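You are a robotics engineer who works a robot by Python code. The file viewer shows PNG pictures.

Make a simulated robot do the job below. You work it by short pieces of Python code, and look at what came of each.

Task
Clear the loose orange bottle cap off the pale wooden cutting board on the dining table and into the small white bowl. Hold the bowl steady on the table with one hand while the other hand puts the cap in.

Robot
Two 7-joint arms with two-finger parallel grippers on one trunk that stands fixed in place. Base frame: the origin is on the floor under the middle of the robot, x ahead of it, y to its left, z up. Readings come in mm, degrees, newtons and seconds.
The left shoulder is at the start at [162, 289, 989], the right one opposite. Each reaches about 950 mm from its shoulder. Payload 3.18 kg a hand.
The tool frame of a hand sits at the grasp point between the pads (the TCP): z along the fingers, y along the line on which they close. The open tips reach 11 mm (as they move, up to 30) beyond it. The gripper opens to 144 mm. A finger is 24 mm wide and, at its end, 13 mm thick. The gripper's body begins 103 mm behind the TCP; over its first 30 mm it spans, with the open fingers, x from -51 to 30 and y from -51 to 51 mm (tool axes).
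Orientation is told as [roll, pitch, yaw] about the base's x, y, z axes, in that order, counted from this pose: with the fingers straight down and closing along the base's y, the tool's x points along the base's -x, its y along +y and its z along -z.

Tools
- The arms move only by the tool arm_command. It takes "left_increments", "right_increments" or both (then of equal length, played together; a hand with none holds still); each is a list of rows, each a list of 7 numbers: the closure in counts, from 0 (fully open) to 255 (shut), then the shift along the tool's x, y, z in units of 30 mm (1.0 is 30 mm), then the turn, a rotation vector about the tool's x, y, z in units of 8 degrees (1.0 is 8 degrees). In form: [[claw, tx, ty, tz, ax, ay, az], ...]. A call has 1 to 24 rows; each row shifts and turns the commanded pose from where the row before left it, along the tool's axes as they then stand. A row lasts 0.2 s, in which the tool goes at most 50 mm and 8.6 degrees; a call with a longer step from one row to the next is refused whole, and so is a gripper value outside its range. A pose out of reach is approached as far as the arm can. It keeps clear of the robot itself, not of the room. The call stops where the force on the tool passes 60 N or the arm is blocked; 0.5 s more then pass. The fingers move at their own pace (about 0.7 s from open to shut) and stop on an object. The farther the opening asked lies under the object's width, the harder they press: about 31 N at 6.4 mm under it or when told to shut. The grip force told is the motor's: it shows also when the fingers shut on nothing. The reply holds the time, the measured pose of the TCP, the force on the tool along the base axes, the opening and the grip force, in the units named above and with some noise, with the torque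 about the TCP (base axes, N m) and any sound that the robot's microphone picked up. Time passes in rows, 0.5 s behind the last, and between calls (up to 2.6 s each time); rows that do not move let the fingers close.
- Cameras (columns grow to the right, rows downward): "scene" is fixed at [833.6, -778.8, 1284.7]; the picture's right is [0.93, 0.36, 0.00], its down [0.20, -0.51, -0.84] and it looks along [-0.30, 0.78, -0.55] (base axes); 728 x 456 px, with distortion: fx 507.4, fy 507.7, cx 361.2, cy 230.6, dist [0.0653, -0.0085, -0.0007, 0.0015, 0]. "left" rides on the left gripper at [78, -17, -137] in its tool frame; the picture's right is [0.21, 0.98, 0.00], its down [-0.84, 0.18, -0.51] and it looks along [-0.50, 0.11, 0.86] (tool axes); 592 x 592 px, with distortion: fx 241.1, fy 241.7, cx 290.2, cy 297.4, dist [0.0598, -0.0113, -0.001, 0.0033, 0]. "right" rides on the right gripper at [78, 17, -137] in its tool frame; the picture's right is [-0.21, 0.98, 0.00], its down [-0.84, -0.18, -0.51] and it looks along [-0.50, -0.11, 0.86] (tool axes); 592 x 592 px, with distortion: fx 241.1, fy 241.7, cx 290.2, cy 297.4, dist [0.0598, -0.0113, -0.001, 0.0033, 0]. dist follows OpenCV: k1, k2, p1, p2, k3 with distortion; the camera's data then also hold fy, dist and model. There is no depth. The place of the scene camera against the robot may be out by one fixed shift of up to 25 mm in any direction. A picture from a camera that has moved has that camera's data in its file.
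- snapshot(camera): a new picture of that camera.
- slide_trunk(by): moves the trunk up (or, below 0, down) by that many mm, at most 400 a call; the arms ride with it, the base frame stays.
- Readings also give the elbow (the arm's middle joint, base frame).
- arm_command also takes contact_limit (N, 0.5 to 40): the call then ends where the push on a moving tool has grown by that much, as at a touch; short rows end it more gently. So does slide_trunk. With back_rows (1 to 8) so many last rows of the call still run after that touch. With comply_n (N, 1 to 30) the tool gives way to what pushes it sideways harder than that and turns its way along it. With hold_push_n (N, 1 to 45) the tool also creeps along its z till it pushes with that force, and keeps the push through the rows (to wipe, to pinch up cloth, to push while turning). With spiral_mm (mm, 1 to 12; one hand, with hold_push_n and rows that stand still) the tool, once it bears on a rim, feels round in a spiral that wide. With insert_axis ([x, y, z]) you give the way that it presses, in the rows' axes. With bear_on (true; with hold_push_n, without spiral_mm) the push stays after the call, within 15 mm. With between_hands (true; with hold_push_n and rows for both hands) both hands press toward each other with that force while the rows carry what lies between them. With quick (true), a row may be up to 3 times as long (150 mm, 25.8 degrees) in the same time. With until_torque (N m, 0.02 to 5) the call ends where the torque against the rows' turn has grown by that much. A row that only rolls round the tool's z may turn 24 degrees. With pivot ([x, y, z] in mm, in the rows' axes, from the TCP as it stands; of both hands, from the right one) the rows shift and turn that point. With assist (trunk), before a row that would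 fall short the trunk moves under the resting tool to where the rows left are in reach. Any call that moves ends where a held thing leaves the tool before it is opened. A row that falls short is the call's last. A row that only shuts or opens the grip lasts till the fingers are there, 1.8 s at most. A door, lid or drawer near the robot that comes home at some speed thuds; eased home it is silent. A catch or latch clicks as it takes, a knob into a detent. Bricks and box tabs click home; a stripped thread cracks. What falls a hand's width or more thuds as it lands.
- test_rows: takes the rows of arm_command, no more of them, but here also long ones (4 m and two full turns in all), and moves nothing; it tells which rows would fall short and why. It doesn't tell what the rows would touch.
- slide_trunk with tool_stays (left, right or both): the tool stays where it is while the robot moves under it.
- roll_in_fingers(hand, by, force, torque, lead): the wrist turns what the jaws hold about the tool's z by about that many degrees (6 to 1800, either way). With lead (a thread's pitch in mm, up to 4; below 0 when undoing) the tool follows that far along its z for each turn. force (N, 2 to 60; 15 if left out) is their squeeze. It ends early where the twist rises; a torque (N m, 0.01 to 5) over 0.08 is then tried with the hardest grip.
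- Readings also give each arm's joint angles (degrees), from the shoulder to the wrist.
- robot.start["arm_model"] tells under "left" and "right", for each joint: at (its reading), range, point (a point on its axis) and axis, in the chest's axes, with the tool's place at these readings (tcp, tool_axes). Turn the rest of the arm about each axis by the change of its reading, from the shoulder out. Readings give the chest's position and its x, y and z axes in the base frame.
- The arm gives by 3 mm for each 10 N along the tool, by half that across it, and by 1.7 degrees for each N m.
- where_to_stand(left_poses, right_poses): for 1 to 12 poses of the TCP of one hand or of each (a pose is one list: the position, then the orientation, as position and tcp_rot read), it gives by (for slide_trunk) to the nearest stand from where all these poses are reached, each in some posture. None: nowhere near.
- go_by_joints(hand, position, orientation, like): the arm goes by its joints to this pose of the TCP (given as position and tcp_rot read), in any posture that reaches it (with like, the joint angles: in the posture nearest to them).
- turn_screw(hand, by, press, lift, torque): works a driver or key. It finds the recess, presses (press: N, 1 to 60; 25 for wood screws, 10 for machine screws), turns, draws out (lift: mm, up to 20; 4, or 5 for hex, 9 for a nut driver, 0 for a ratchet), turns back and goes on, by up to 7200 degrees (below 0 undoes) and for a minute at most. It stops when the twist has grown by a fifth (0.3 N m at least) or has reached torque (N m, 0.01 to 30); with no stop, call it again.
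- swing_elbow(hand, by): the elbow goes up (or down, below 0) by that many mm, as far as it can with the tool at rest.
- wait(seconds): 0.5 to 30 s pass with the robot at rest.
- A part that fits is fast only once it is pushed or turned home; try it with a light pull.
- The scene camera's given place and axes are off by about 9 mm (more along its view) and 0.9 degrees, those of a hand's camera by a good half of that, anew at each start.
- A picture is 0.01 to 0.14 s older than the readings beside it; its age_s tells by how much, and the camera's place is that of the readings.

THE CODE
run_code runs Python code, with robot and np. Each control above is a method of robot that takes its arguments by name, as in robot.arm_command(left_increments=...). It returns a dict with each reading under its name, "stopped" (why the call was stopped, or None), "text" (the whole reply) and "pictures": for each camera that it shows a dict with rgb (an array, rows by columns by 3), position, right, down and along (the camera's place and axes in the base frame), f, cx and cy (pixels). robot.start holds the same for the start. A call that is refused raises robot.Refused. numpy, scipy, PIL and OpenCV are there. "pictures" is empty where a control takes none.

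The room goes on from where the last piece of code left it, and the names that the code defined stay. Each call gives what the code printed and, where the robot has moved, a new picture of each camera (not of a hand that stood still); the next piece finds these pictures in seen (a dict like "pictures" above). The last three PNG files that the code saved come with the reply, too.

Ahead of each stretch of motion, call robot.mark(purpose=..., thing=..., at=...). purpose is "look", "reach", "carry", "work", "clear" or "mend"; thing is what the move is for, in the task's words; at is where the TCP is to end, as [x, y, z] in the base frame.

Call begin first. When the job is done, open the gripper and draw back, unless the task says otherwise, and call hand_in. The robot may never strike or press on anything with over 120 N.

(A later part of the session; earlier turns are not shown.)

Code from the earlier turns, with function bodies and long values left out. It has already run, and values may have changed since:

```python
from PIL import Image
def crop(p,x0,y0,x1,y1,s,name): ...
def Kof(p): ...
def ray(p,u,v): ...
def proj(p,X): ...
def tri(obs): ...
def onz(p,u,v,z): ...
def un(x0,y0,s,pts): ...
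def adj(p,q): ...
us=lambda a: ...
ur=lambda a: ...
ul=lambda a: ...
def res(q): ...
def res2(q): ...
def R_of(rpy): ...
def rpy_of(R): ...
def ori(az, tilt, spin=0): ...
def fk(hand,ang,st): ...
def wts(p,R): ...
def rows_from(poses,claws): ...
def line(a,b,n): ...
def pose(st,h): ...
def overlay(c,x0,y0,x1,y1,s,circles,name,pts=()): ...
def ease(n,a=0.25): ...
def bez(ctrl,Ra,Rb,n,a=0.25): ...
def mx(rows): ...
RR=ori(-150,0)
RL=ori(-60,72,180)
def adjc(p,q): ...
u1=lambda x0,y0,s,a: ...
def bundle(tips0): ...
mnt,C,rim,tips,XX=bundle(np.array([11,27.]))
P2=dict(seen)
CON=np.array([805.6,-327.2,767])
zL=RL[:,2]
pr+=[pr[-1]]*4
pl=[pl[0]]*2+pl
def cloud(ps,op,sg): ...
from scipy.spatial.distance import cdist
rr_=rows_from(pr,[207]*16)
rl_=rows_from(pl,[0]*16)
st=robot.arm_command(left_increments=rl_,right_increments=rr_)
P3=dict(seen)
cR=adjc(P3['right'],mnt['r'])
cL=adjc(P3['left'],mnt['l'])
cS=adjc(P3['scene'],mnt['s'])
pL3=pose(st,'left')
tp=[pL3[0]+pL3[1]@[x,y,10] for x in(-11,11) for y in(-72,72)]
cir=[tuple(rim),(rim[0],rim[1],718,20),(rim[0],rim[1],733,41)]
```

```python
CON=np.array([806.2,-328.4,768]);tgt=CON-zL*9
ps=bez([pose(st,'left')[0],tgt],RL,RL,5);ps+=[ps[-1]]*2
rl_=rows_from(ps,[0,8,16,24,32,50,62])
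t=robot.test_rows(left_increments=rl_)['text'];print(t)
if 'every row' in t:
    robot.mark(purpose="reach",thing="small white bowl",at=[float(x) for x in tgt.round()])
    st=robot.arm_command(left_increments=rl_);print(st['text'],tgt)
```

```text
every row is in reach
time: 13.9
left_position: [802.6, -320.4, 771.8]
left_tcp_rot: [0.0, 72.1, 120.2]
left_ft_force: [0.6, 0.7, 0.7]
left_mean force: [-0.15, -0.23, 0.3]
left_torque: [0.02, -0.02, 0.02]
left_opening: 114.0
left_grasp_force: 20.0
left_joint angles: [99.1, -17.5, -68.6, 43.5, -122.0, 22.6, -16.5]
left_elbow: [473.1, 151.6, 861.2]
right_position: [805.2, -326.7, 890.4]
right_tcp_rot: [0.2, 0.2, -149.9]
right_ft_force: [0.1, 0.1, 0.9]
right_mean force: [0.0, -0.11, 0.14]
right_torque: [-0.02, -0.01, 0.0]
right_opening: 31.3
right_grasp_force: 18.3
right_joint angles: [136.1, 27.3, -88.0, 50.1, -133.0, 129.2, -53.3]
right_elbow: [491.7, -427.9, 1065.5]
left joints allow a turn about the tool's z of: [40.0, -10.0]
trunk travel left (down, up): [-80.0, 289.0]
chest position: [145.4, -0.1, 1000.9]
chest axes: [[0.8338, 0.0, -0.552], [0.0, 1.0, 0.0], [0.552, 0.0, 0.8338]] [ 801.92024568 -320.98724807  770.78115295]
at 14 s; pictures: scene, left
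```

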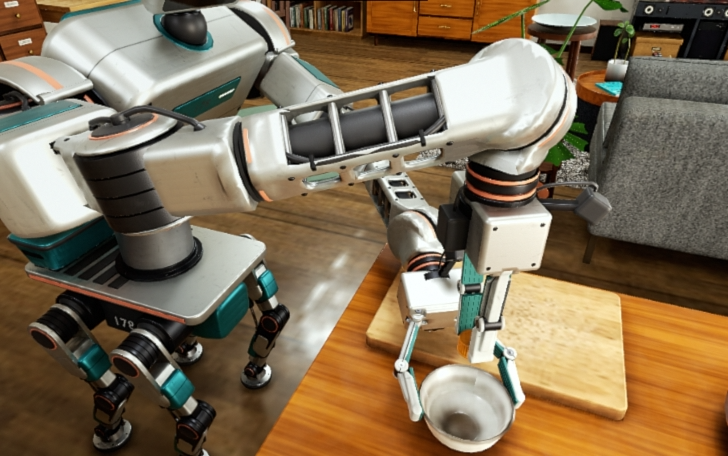

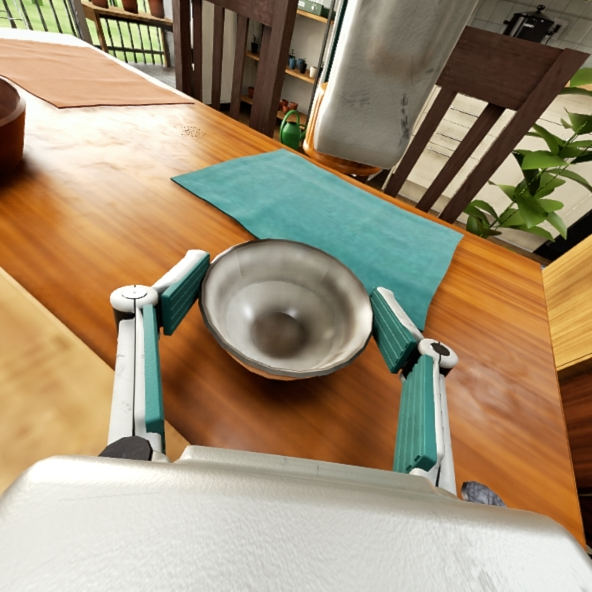

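```python
P4=dict(seen);P4['right']=robot.snapshot(camera='right')['pictures']['right']
cR=adjc(P4['right'],mnt['r']);cL=adjc(P4['left'],mnt['l']);cS=adjc(P4['scene'],mnt['s'])
B=np.array([807,-328.]);cir=[(*B,769,57),(*B,719,20),(*B,736,42)]
overlay(cR,60,150,380,400,4,cir,'a.png');overlay(cL,170,220,410,400,5,cir,'b.png');overlay(cS,380,320,540,456,7,cir,'c.png')
print(robot.test_rows(right_increments=rows_from(line((pose(st,'right')[0],RR),(np.array([809,-327,755.]),RR),8),[207]*8))['text'])
```

```text
every row is in reach
at 14 s; pictures: scene, a.png, b.png, c.png
```

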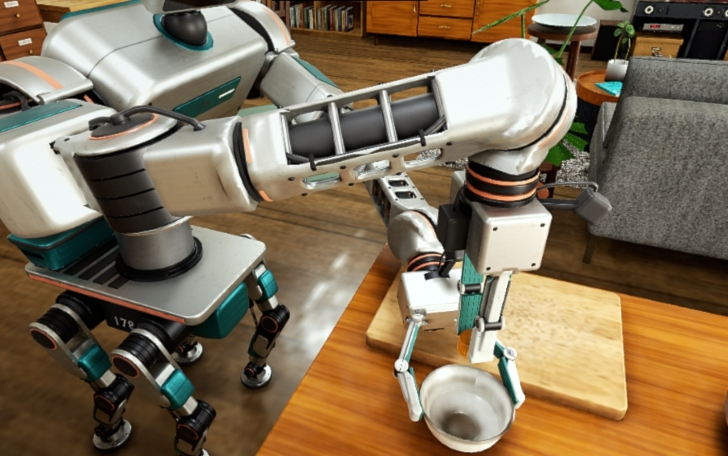

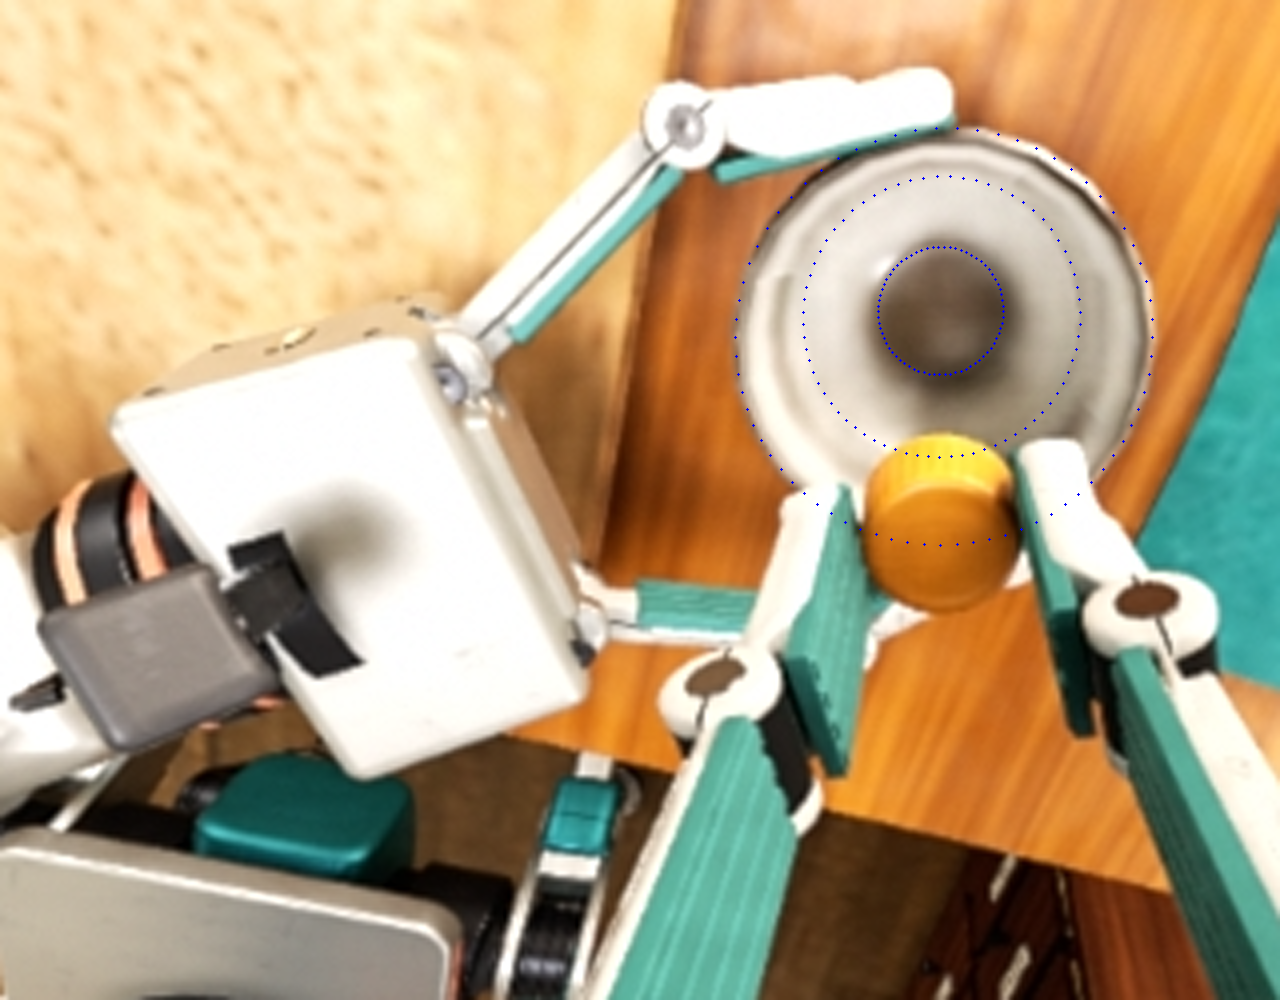

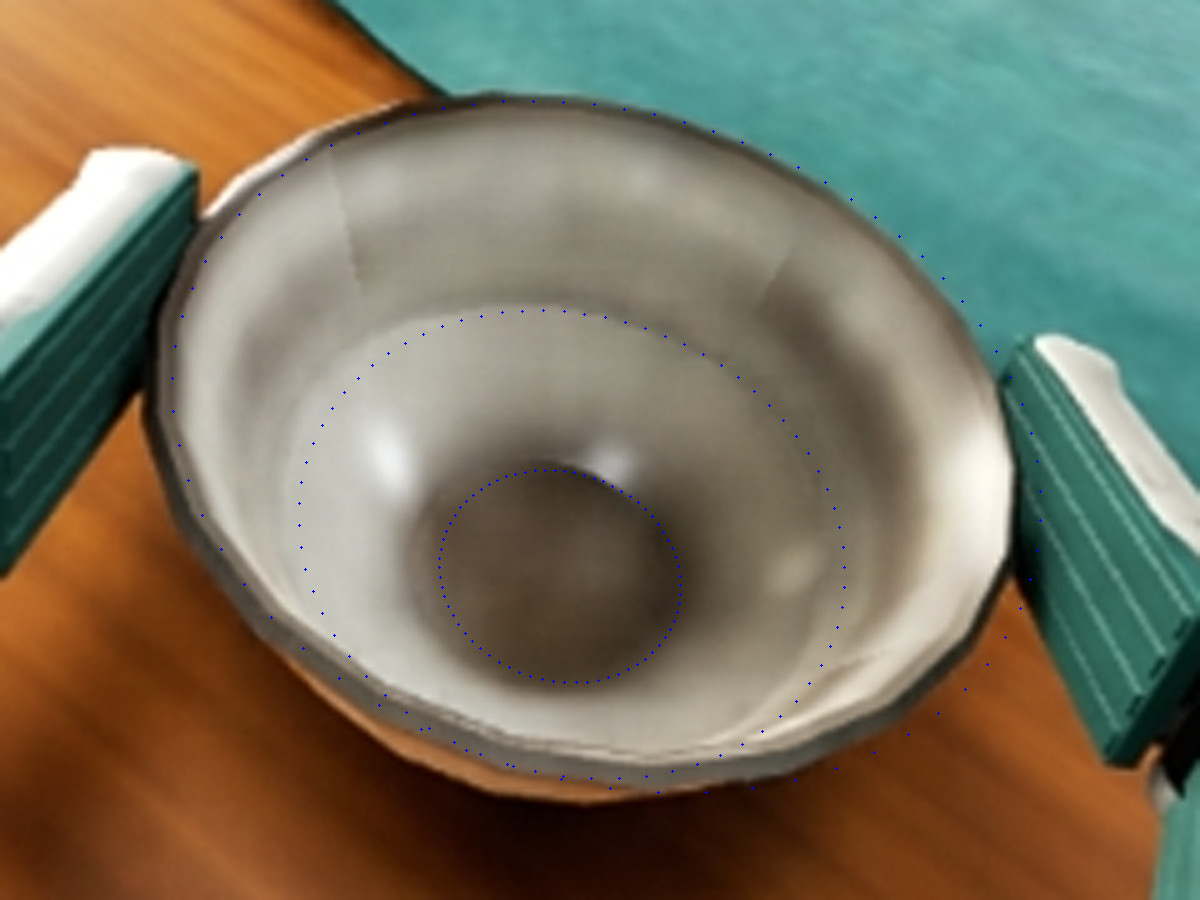

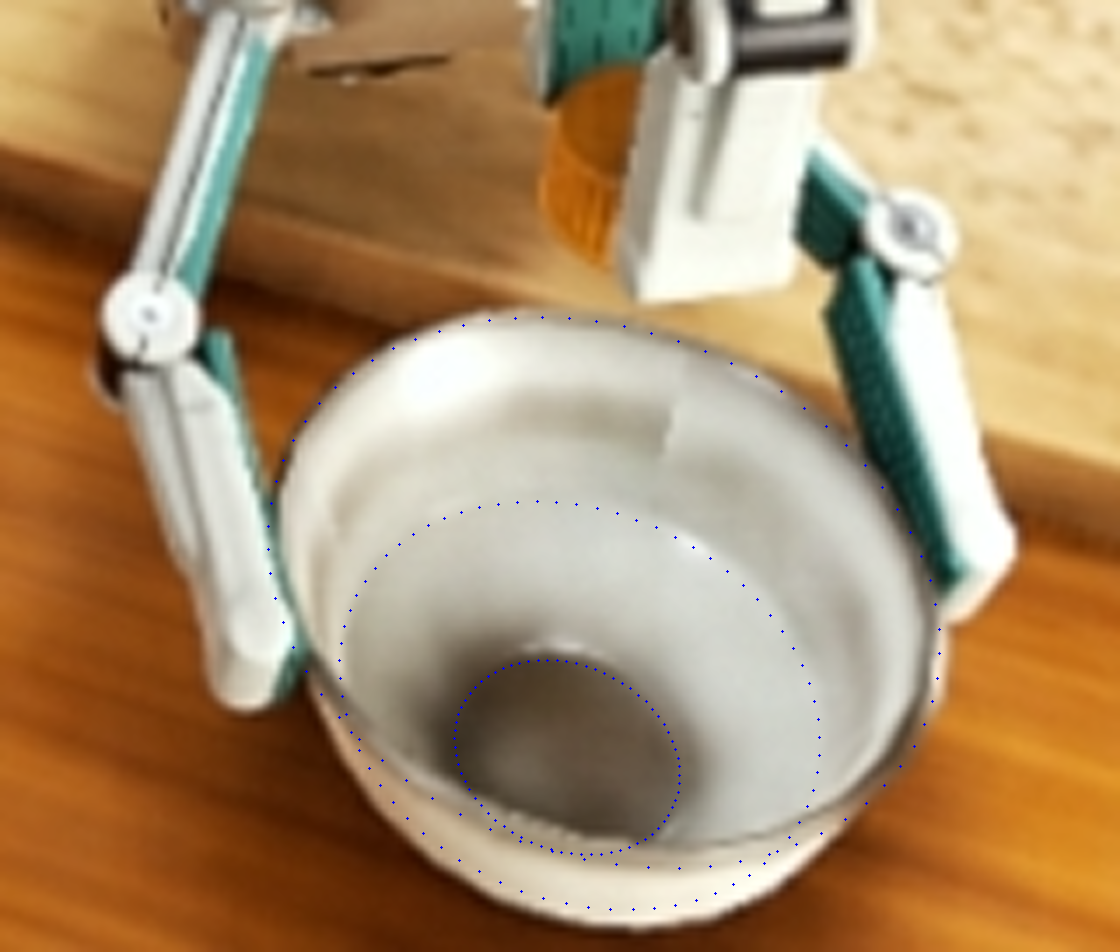

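```python
robot.mark(purpose="carry",thing="orange bottle cap",at=[808,-327,759])
ps=bez([pose(st,'right')[0],[808,-327.3,775]],RR,RR,7)
st=robot.arm_command(right_increments=rows_from(ps,[207]*7))
keys=['stopped','left_position','left_ft_force','left_opening','left_grasp_force','right_position','right_ft_force','right_opening','right_grasp_force']
print({k:st[k] for k in keys})
if st['stopped'] is None and np.linalg.norm(st['right_ft_force'])<3:
    ps=line((pose(st,'right')[0],RR),(np.array([808.3,-327.3,759.]),RR),4)
    st=robot.arm_command(right_increments=rows_from(ps,[207]*4),contact_limit=3)
    print(st['text'])
```

```text
{'stopped': None, 'left_position': [802.7, -320.4, 771.8], 'left_ft_force': [-0.4, 0.0, 0.2], 'left_opening': 114.0, 'left_grasp_force': 19.6, 'right_position': [808.9, -325.9, 775.7], 'right_ft_force': [-0.5, -0.2, -1.1], 'right_opening': 31.3, 'right_grasp_force': 17.7}
time: 17.2
left_position: [802.7, -320.4, 771.8]
left_tcp_rot: [-0.1, 72.1, 120.2]
left_ft_force: [0.6, 0.2, -0.7]
left_torque: [-0.01, -0.01, 0.02]
left_opening: 114.0
left_grasp_force: 20.1
left_joint angles: [99.1, -17.5, -68.7, 43.5, -121.9, 22.6, -16.6]
left_elbow: [473.1, 151.6, 861.2]
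right_position: [808.6, -328.4, 758.6]
right_tcp_rot: [0.2, 0.3, -149.9]
right_ft_force: [-0.6, -0.5, -0.4]
right_torque: [0.04, -0.02, 0.0]
right_opening: 31.3
right_grasp_force: 18.2
right_joint angles: [121.4, 30.5, -81.6, 56.7, -134.8, 116.7, -43.3]
right_elbow: [494.4, -445.6, 982.8]
right joints allow a turn about the tool's z of: [220.0, -130.0]
trunk travel left (down, up): [-80.0, 289.0]
chest position: [145.4, -0.1, 1001.0]
chest axes: [[0.8341, 0.0001, -0.5516], [0.0, 1.0, 0.0001], [0.5516, 0.0, 0.8341]]
at 17 s; pictures: scene, right
```

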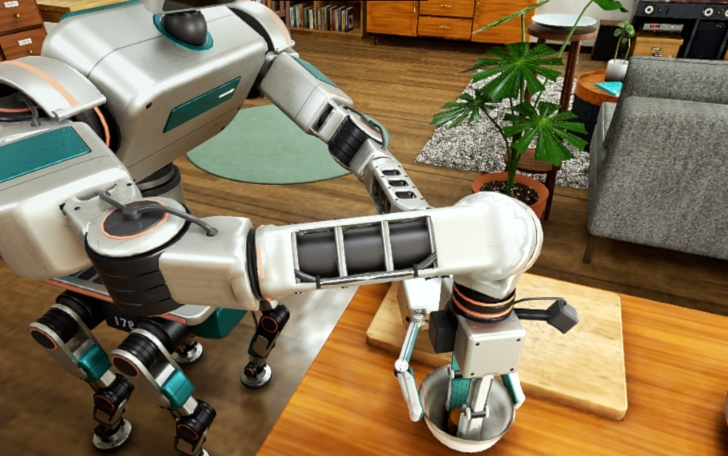

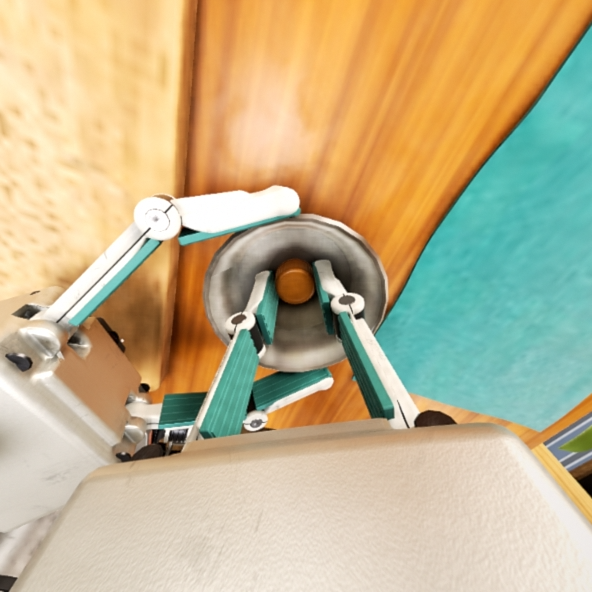

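```python
P5=dict(seen);P5['left']=robot.snapshot(camera='left')['pictures']['left']
cL=adjc(P5['left'],mnt['l']);cS=adjc(P5['scene'],mnt['s'])
overlay(cL,170,220,410,400,5,cir[1:2],'b.png');overlay(cS,380,320,540,456,7,cir[1:2],'c.png')
print('floor',tri([(adjc(P4['right'],mnt['r']),*u1(60,150,4,(945,313))),(adjc(P4['left'],mnt['l']),*u1(170,220,5,(552,576))),(adjc(P4['scene'],mnt['s']),*u1(380,320,7,(570,758)))]))
```

```text
floor (array([ 807.6, -328.1,  717.7]), [np.float64(1.5), np.float64(1.2), np.float64(0.5)])
at 17 s; pictures: b.png, c.png
```

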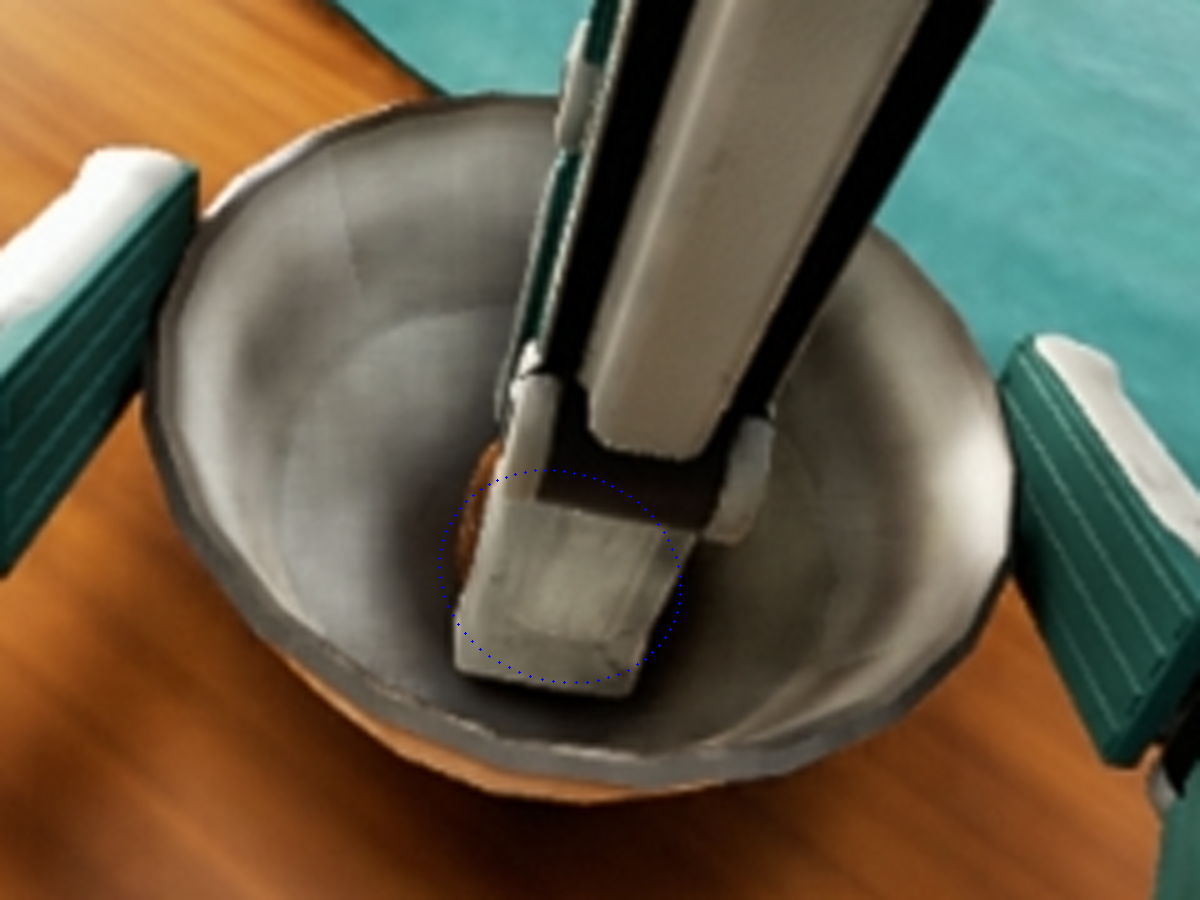

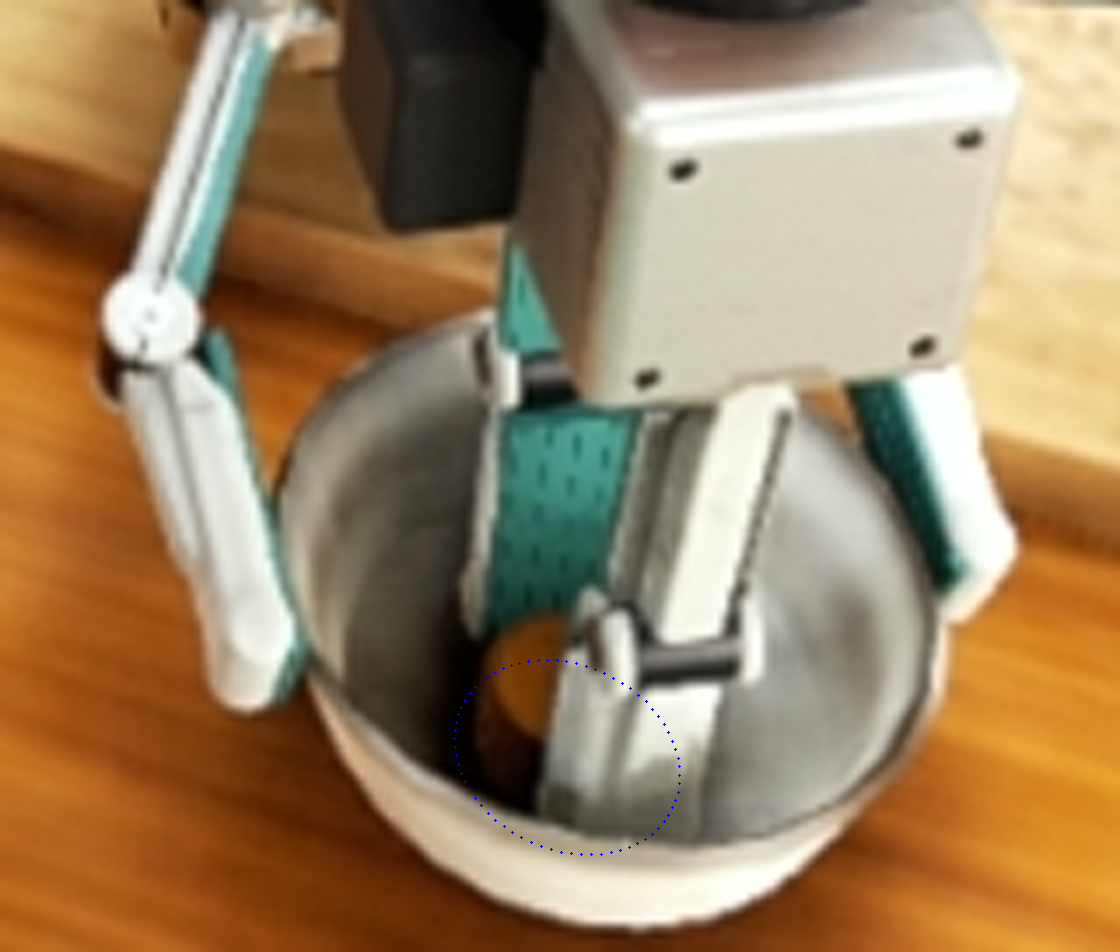

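```python
p0=pose(st,'right')[0]
ps=bez([p0,p0+[0,0,110],p0+[0,0,170],[730,-410,940]],RR,RR,10);ps=[ps[0]]*2+ps
rr_=rows_from(ps,[189]*6+[160,120,80,40,0,0]);print(mx(rr_),[p[0].round().tolist() for p in ps])
t=robot.test_rows(right_increments=rr_)['text'];print(t)
if 'every row' in t:
    robot.mark(purpose="clear",thing="orange bottle cap",at=[730,-410,940])
    st=robot.arm_command(right_increments=rr_);print(st['text'])
    Image.fromarray(np.asarray(robot.snapshot(camera='left')['pictures']['left']['rgb'],dtype=np.uint8)).save('a.png')
```

```text
(np.float64(30.3), np.float64(0.0)) [[809.0, -328.0, 759.0], [809.0, -328.0, 759.0], [809.0, -328.0, 759.0], [809.0, -328.0, 768.0], [809.0, -328.0, 792.0], [808.0, -329.0, 822.0], [806.0, -331.0, 852.0], [800.0, -337.0, 881.0], [789.0, -348.0, 907.0], [772.0, -366.0, 925.0], [753.0, -386.0, 935.0], [736.0, -403.0, 939.0], [730.0, -410.0, 940.0]]
every row is in reach
time: 20.4
left_position: [802.6, -320.5, 771.8]
left_tcp_rot: [-0.1, 72.1, 120.2]
left_ft_force: [0.0, 1.0, -0.2]
left_torque: [0.02, -0.03, 0.0]
left_opening: 114.0
left_grasp_force: 20.2
left_joint angles: [99.1, -17.5, -68.6, 43.6, -122.2, 22.6, -16.4]
left_elbow: [478.1, 152.0, 859.6]
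right_position: [730.0, -411.4, 938.5]
right_tcp_rot: [-0.2, -0.1, -149.7]
right_ft_force: [-0.5, 0.3, 0.5]
right_torque: [0.04, -0.05, -0.01]
right_opening: 144.2
right_grasp_force: 0.1
right_joint angles: [143.0, 44.1, -89.9, 68.0, -134.2, 138.1, -57.5]
right_elbow: [428.2, -519.7, 1081.8]
right joints allow a turn about the tool's z of: [240.0, -120.0]
trunk travel left (down, up): [-80.0, 289.0]
chest position: [145.6, -0.1, 1000.8]
chest axes: [[0.8335, -0.0001, -0.5526], [0.0001, 1.0, -0.0001], [0.5526, 0.0, 0.8335]]
at 20 s; pictures: scene, right, a.png
```

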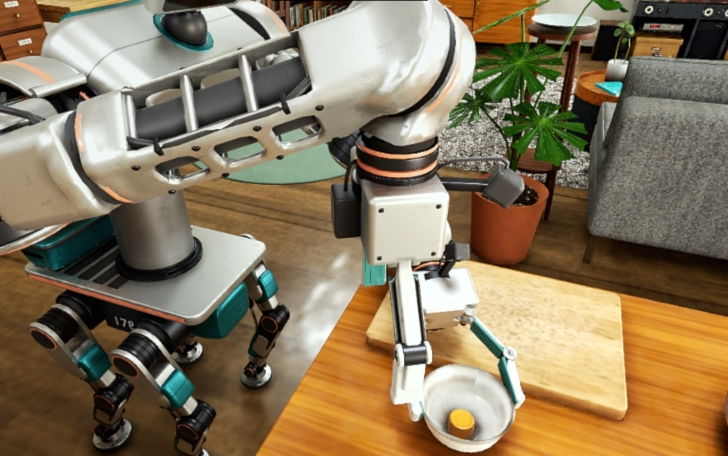

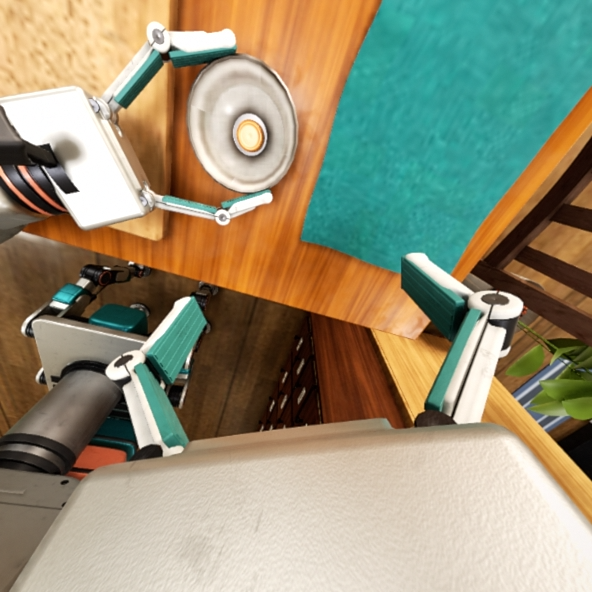

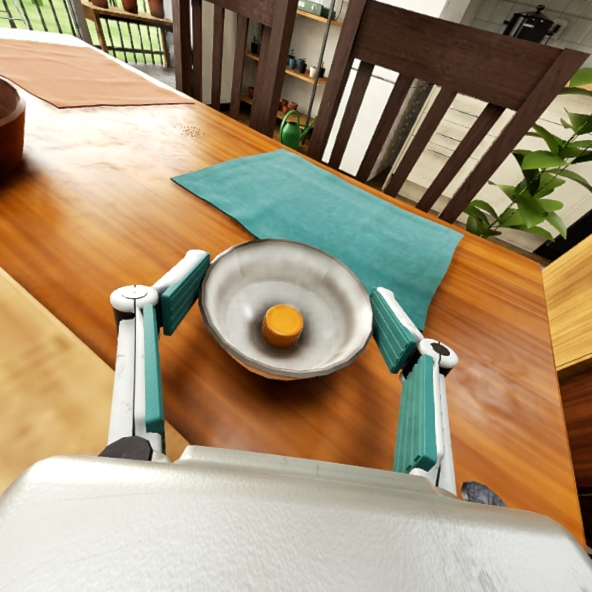

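```python
p0=pose(st,'left')[0];end=p0-zL*210+[0,0,35]
ps=bez([p0,p0-zL*90,end],RL,RL,9);ps=[ps[0]]+ps
rl_=rows_from(ps,[0]*10);print(mx(rl_))
t=robot.test_rows(left_increments=rl_)['text'];print(t)
if 'every row' in t:
    robot.mark(purpose="clear",thing="small white bowl",at=[float(x) for x in end.round()])
    st=robot.arm_command(left_increments=rl_);print(st['text'])
    overlay(adjc(robot.snapshot(camera='scene')['pictures']['scene'],mnt['s']),350,230,650,456,4,[tuple(rim)],'a.png',[XX[k] for k in 'ABCD'])
```

```text
(np.float64(30.4), np.float64(0.0))
every row is in reach
time: 23.3
left_position: [704.5, -146.5, 869.2]
left_tcp_rot: [-0.5, 72.1, 119.5]
left_ft_force: [-0.5, -0.2, -0.4]
left_torque: [0.0, -0.01, 0.01]
left_opening: 143.7
left_grasp_force: 0.0
left_joint angles: [95.3, 15.8, -63.8, 103.7, -151.0, 50.2, 9.9]
left_elbow: [483.3, 361.0, 833.6]
right_position: [730.2, -411.1, 938.4]
right_tcp_rot: [-0.3, -0.2, -149.7]
right_ft_force: [0.2, -0.2, 0.3]
right_torque: [0.0, 0.0, -0.03]
right_opening: 144.2
right_grasp_force: 0.0
right_joint angles: [142.8, 43.9, -90.0, 67.8, -134.2, 138.1, -57.5]
right_elbow: [428.8, -516.9, 1088.0]
left joints allow a turn about the tool's z of: [240.0, -200.0]
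trunk travel left (down, up): [-80.0, 289.0]
chest position: [145.3, -0.1, 1001.2]
chest axes: [[0.8344, 0.0, -0.5511], [0.0, 1.0, 0.0], [0.5511, 0.0, 0.8344]]
at 23 s; pictures: scene, left, a.png
```

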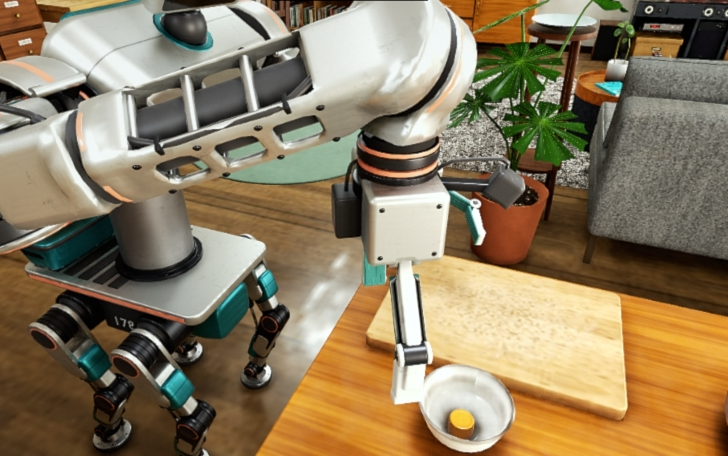

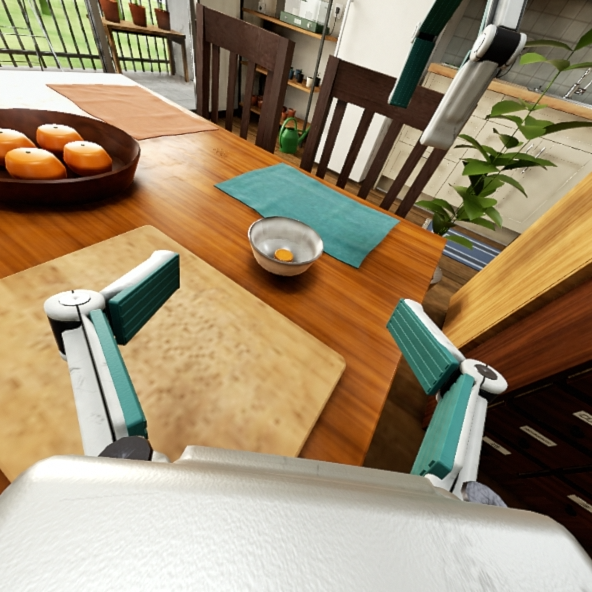

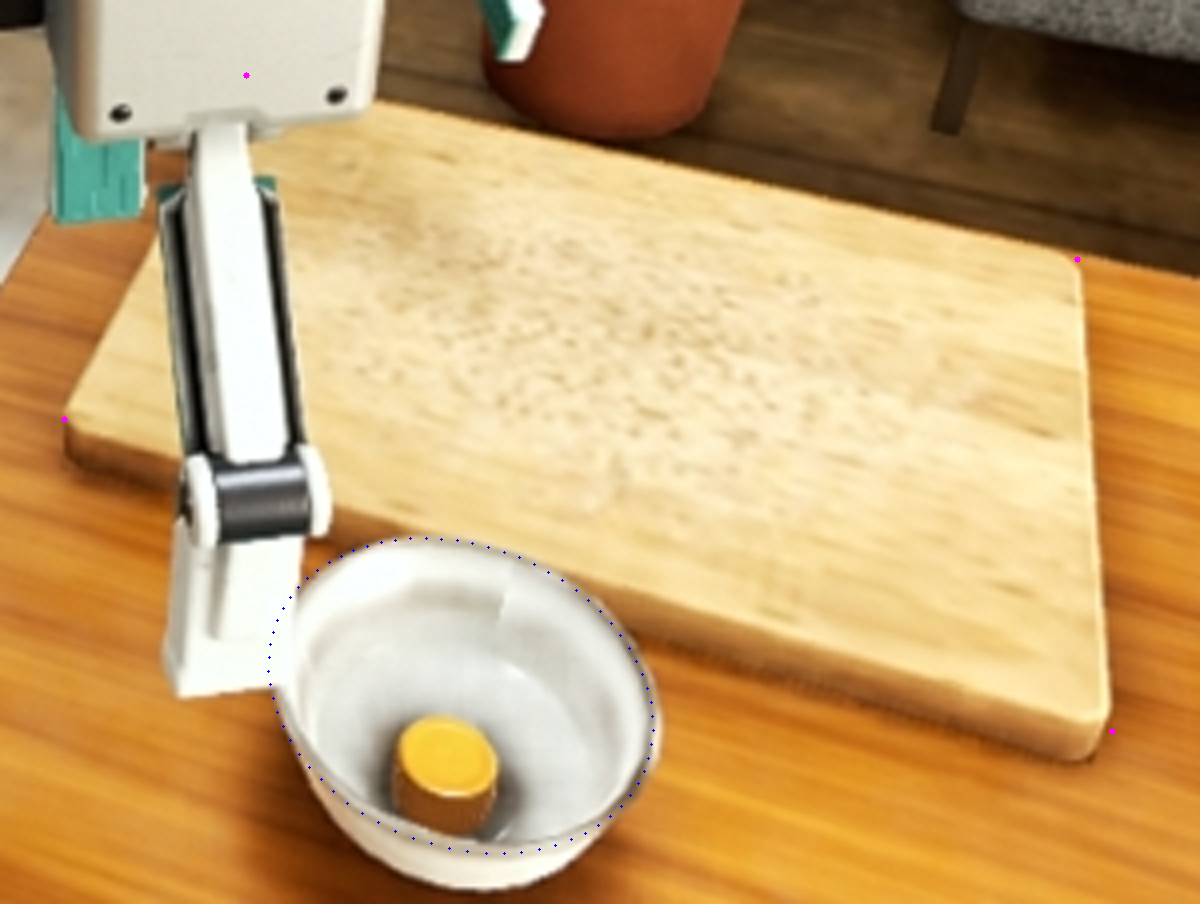

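Request:
hand_in()

```text
Handed in.
```

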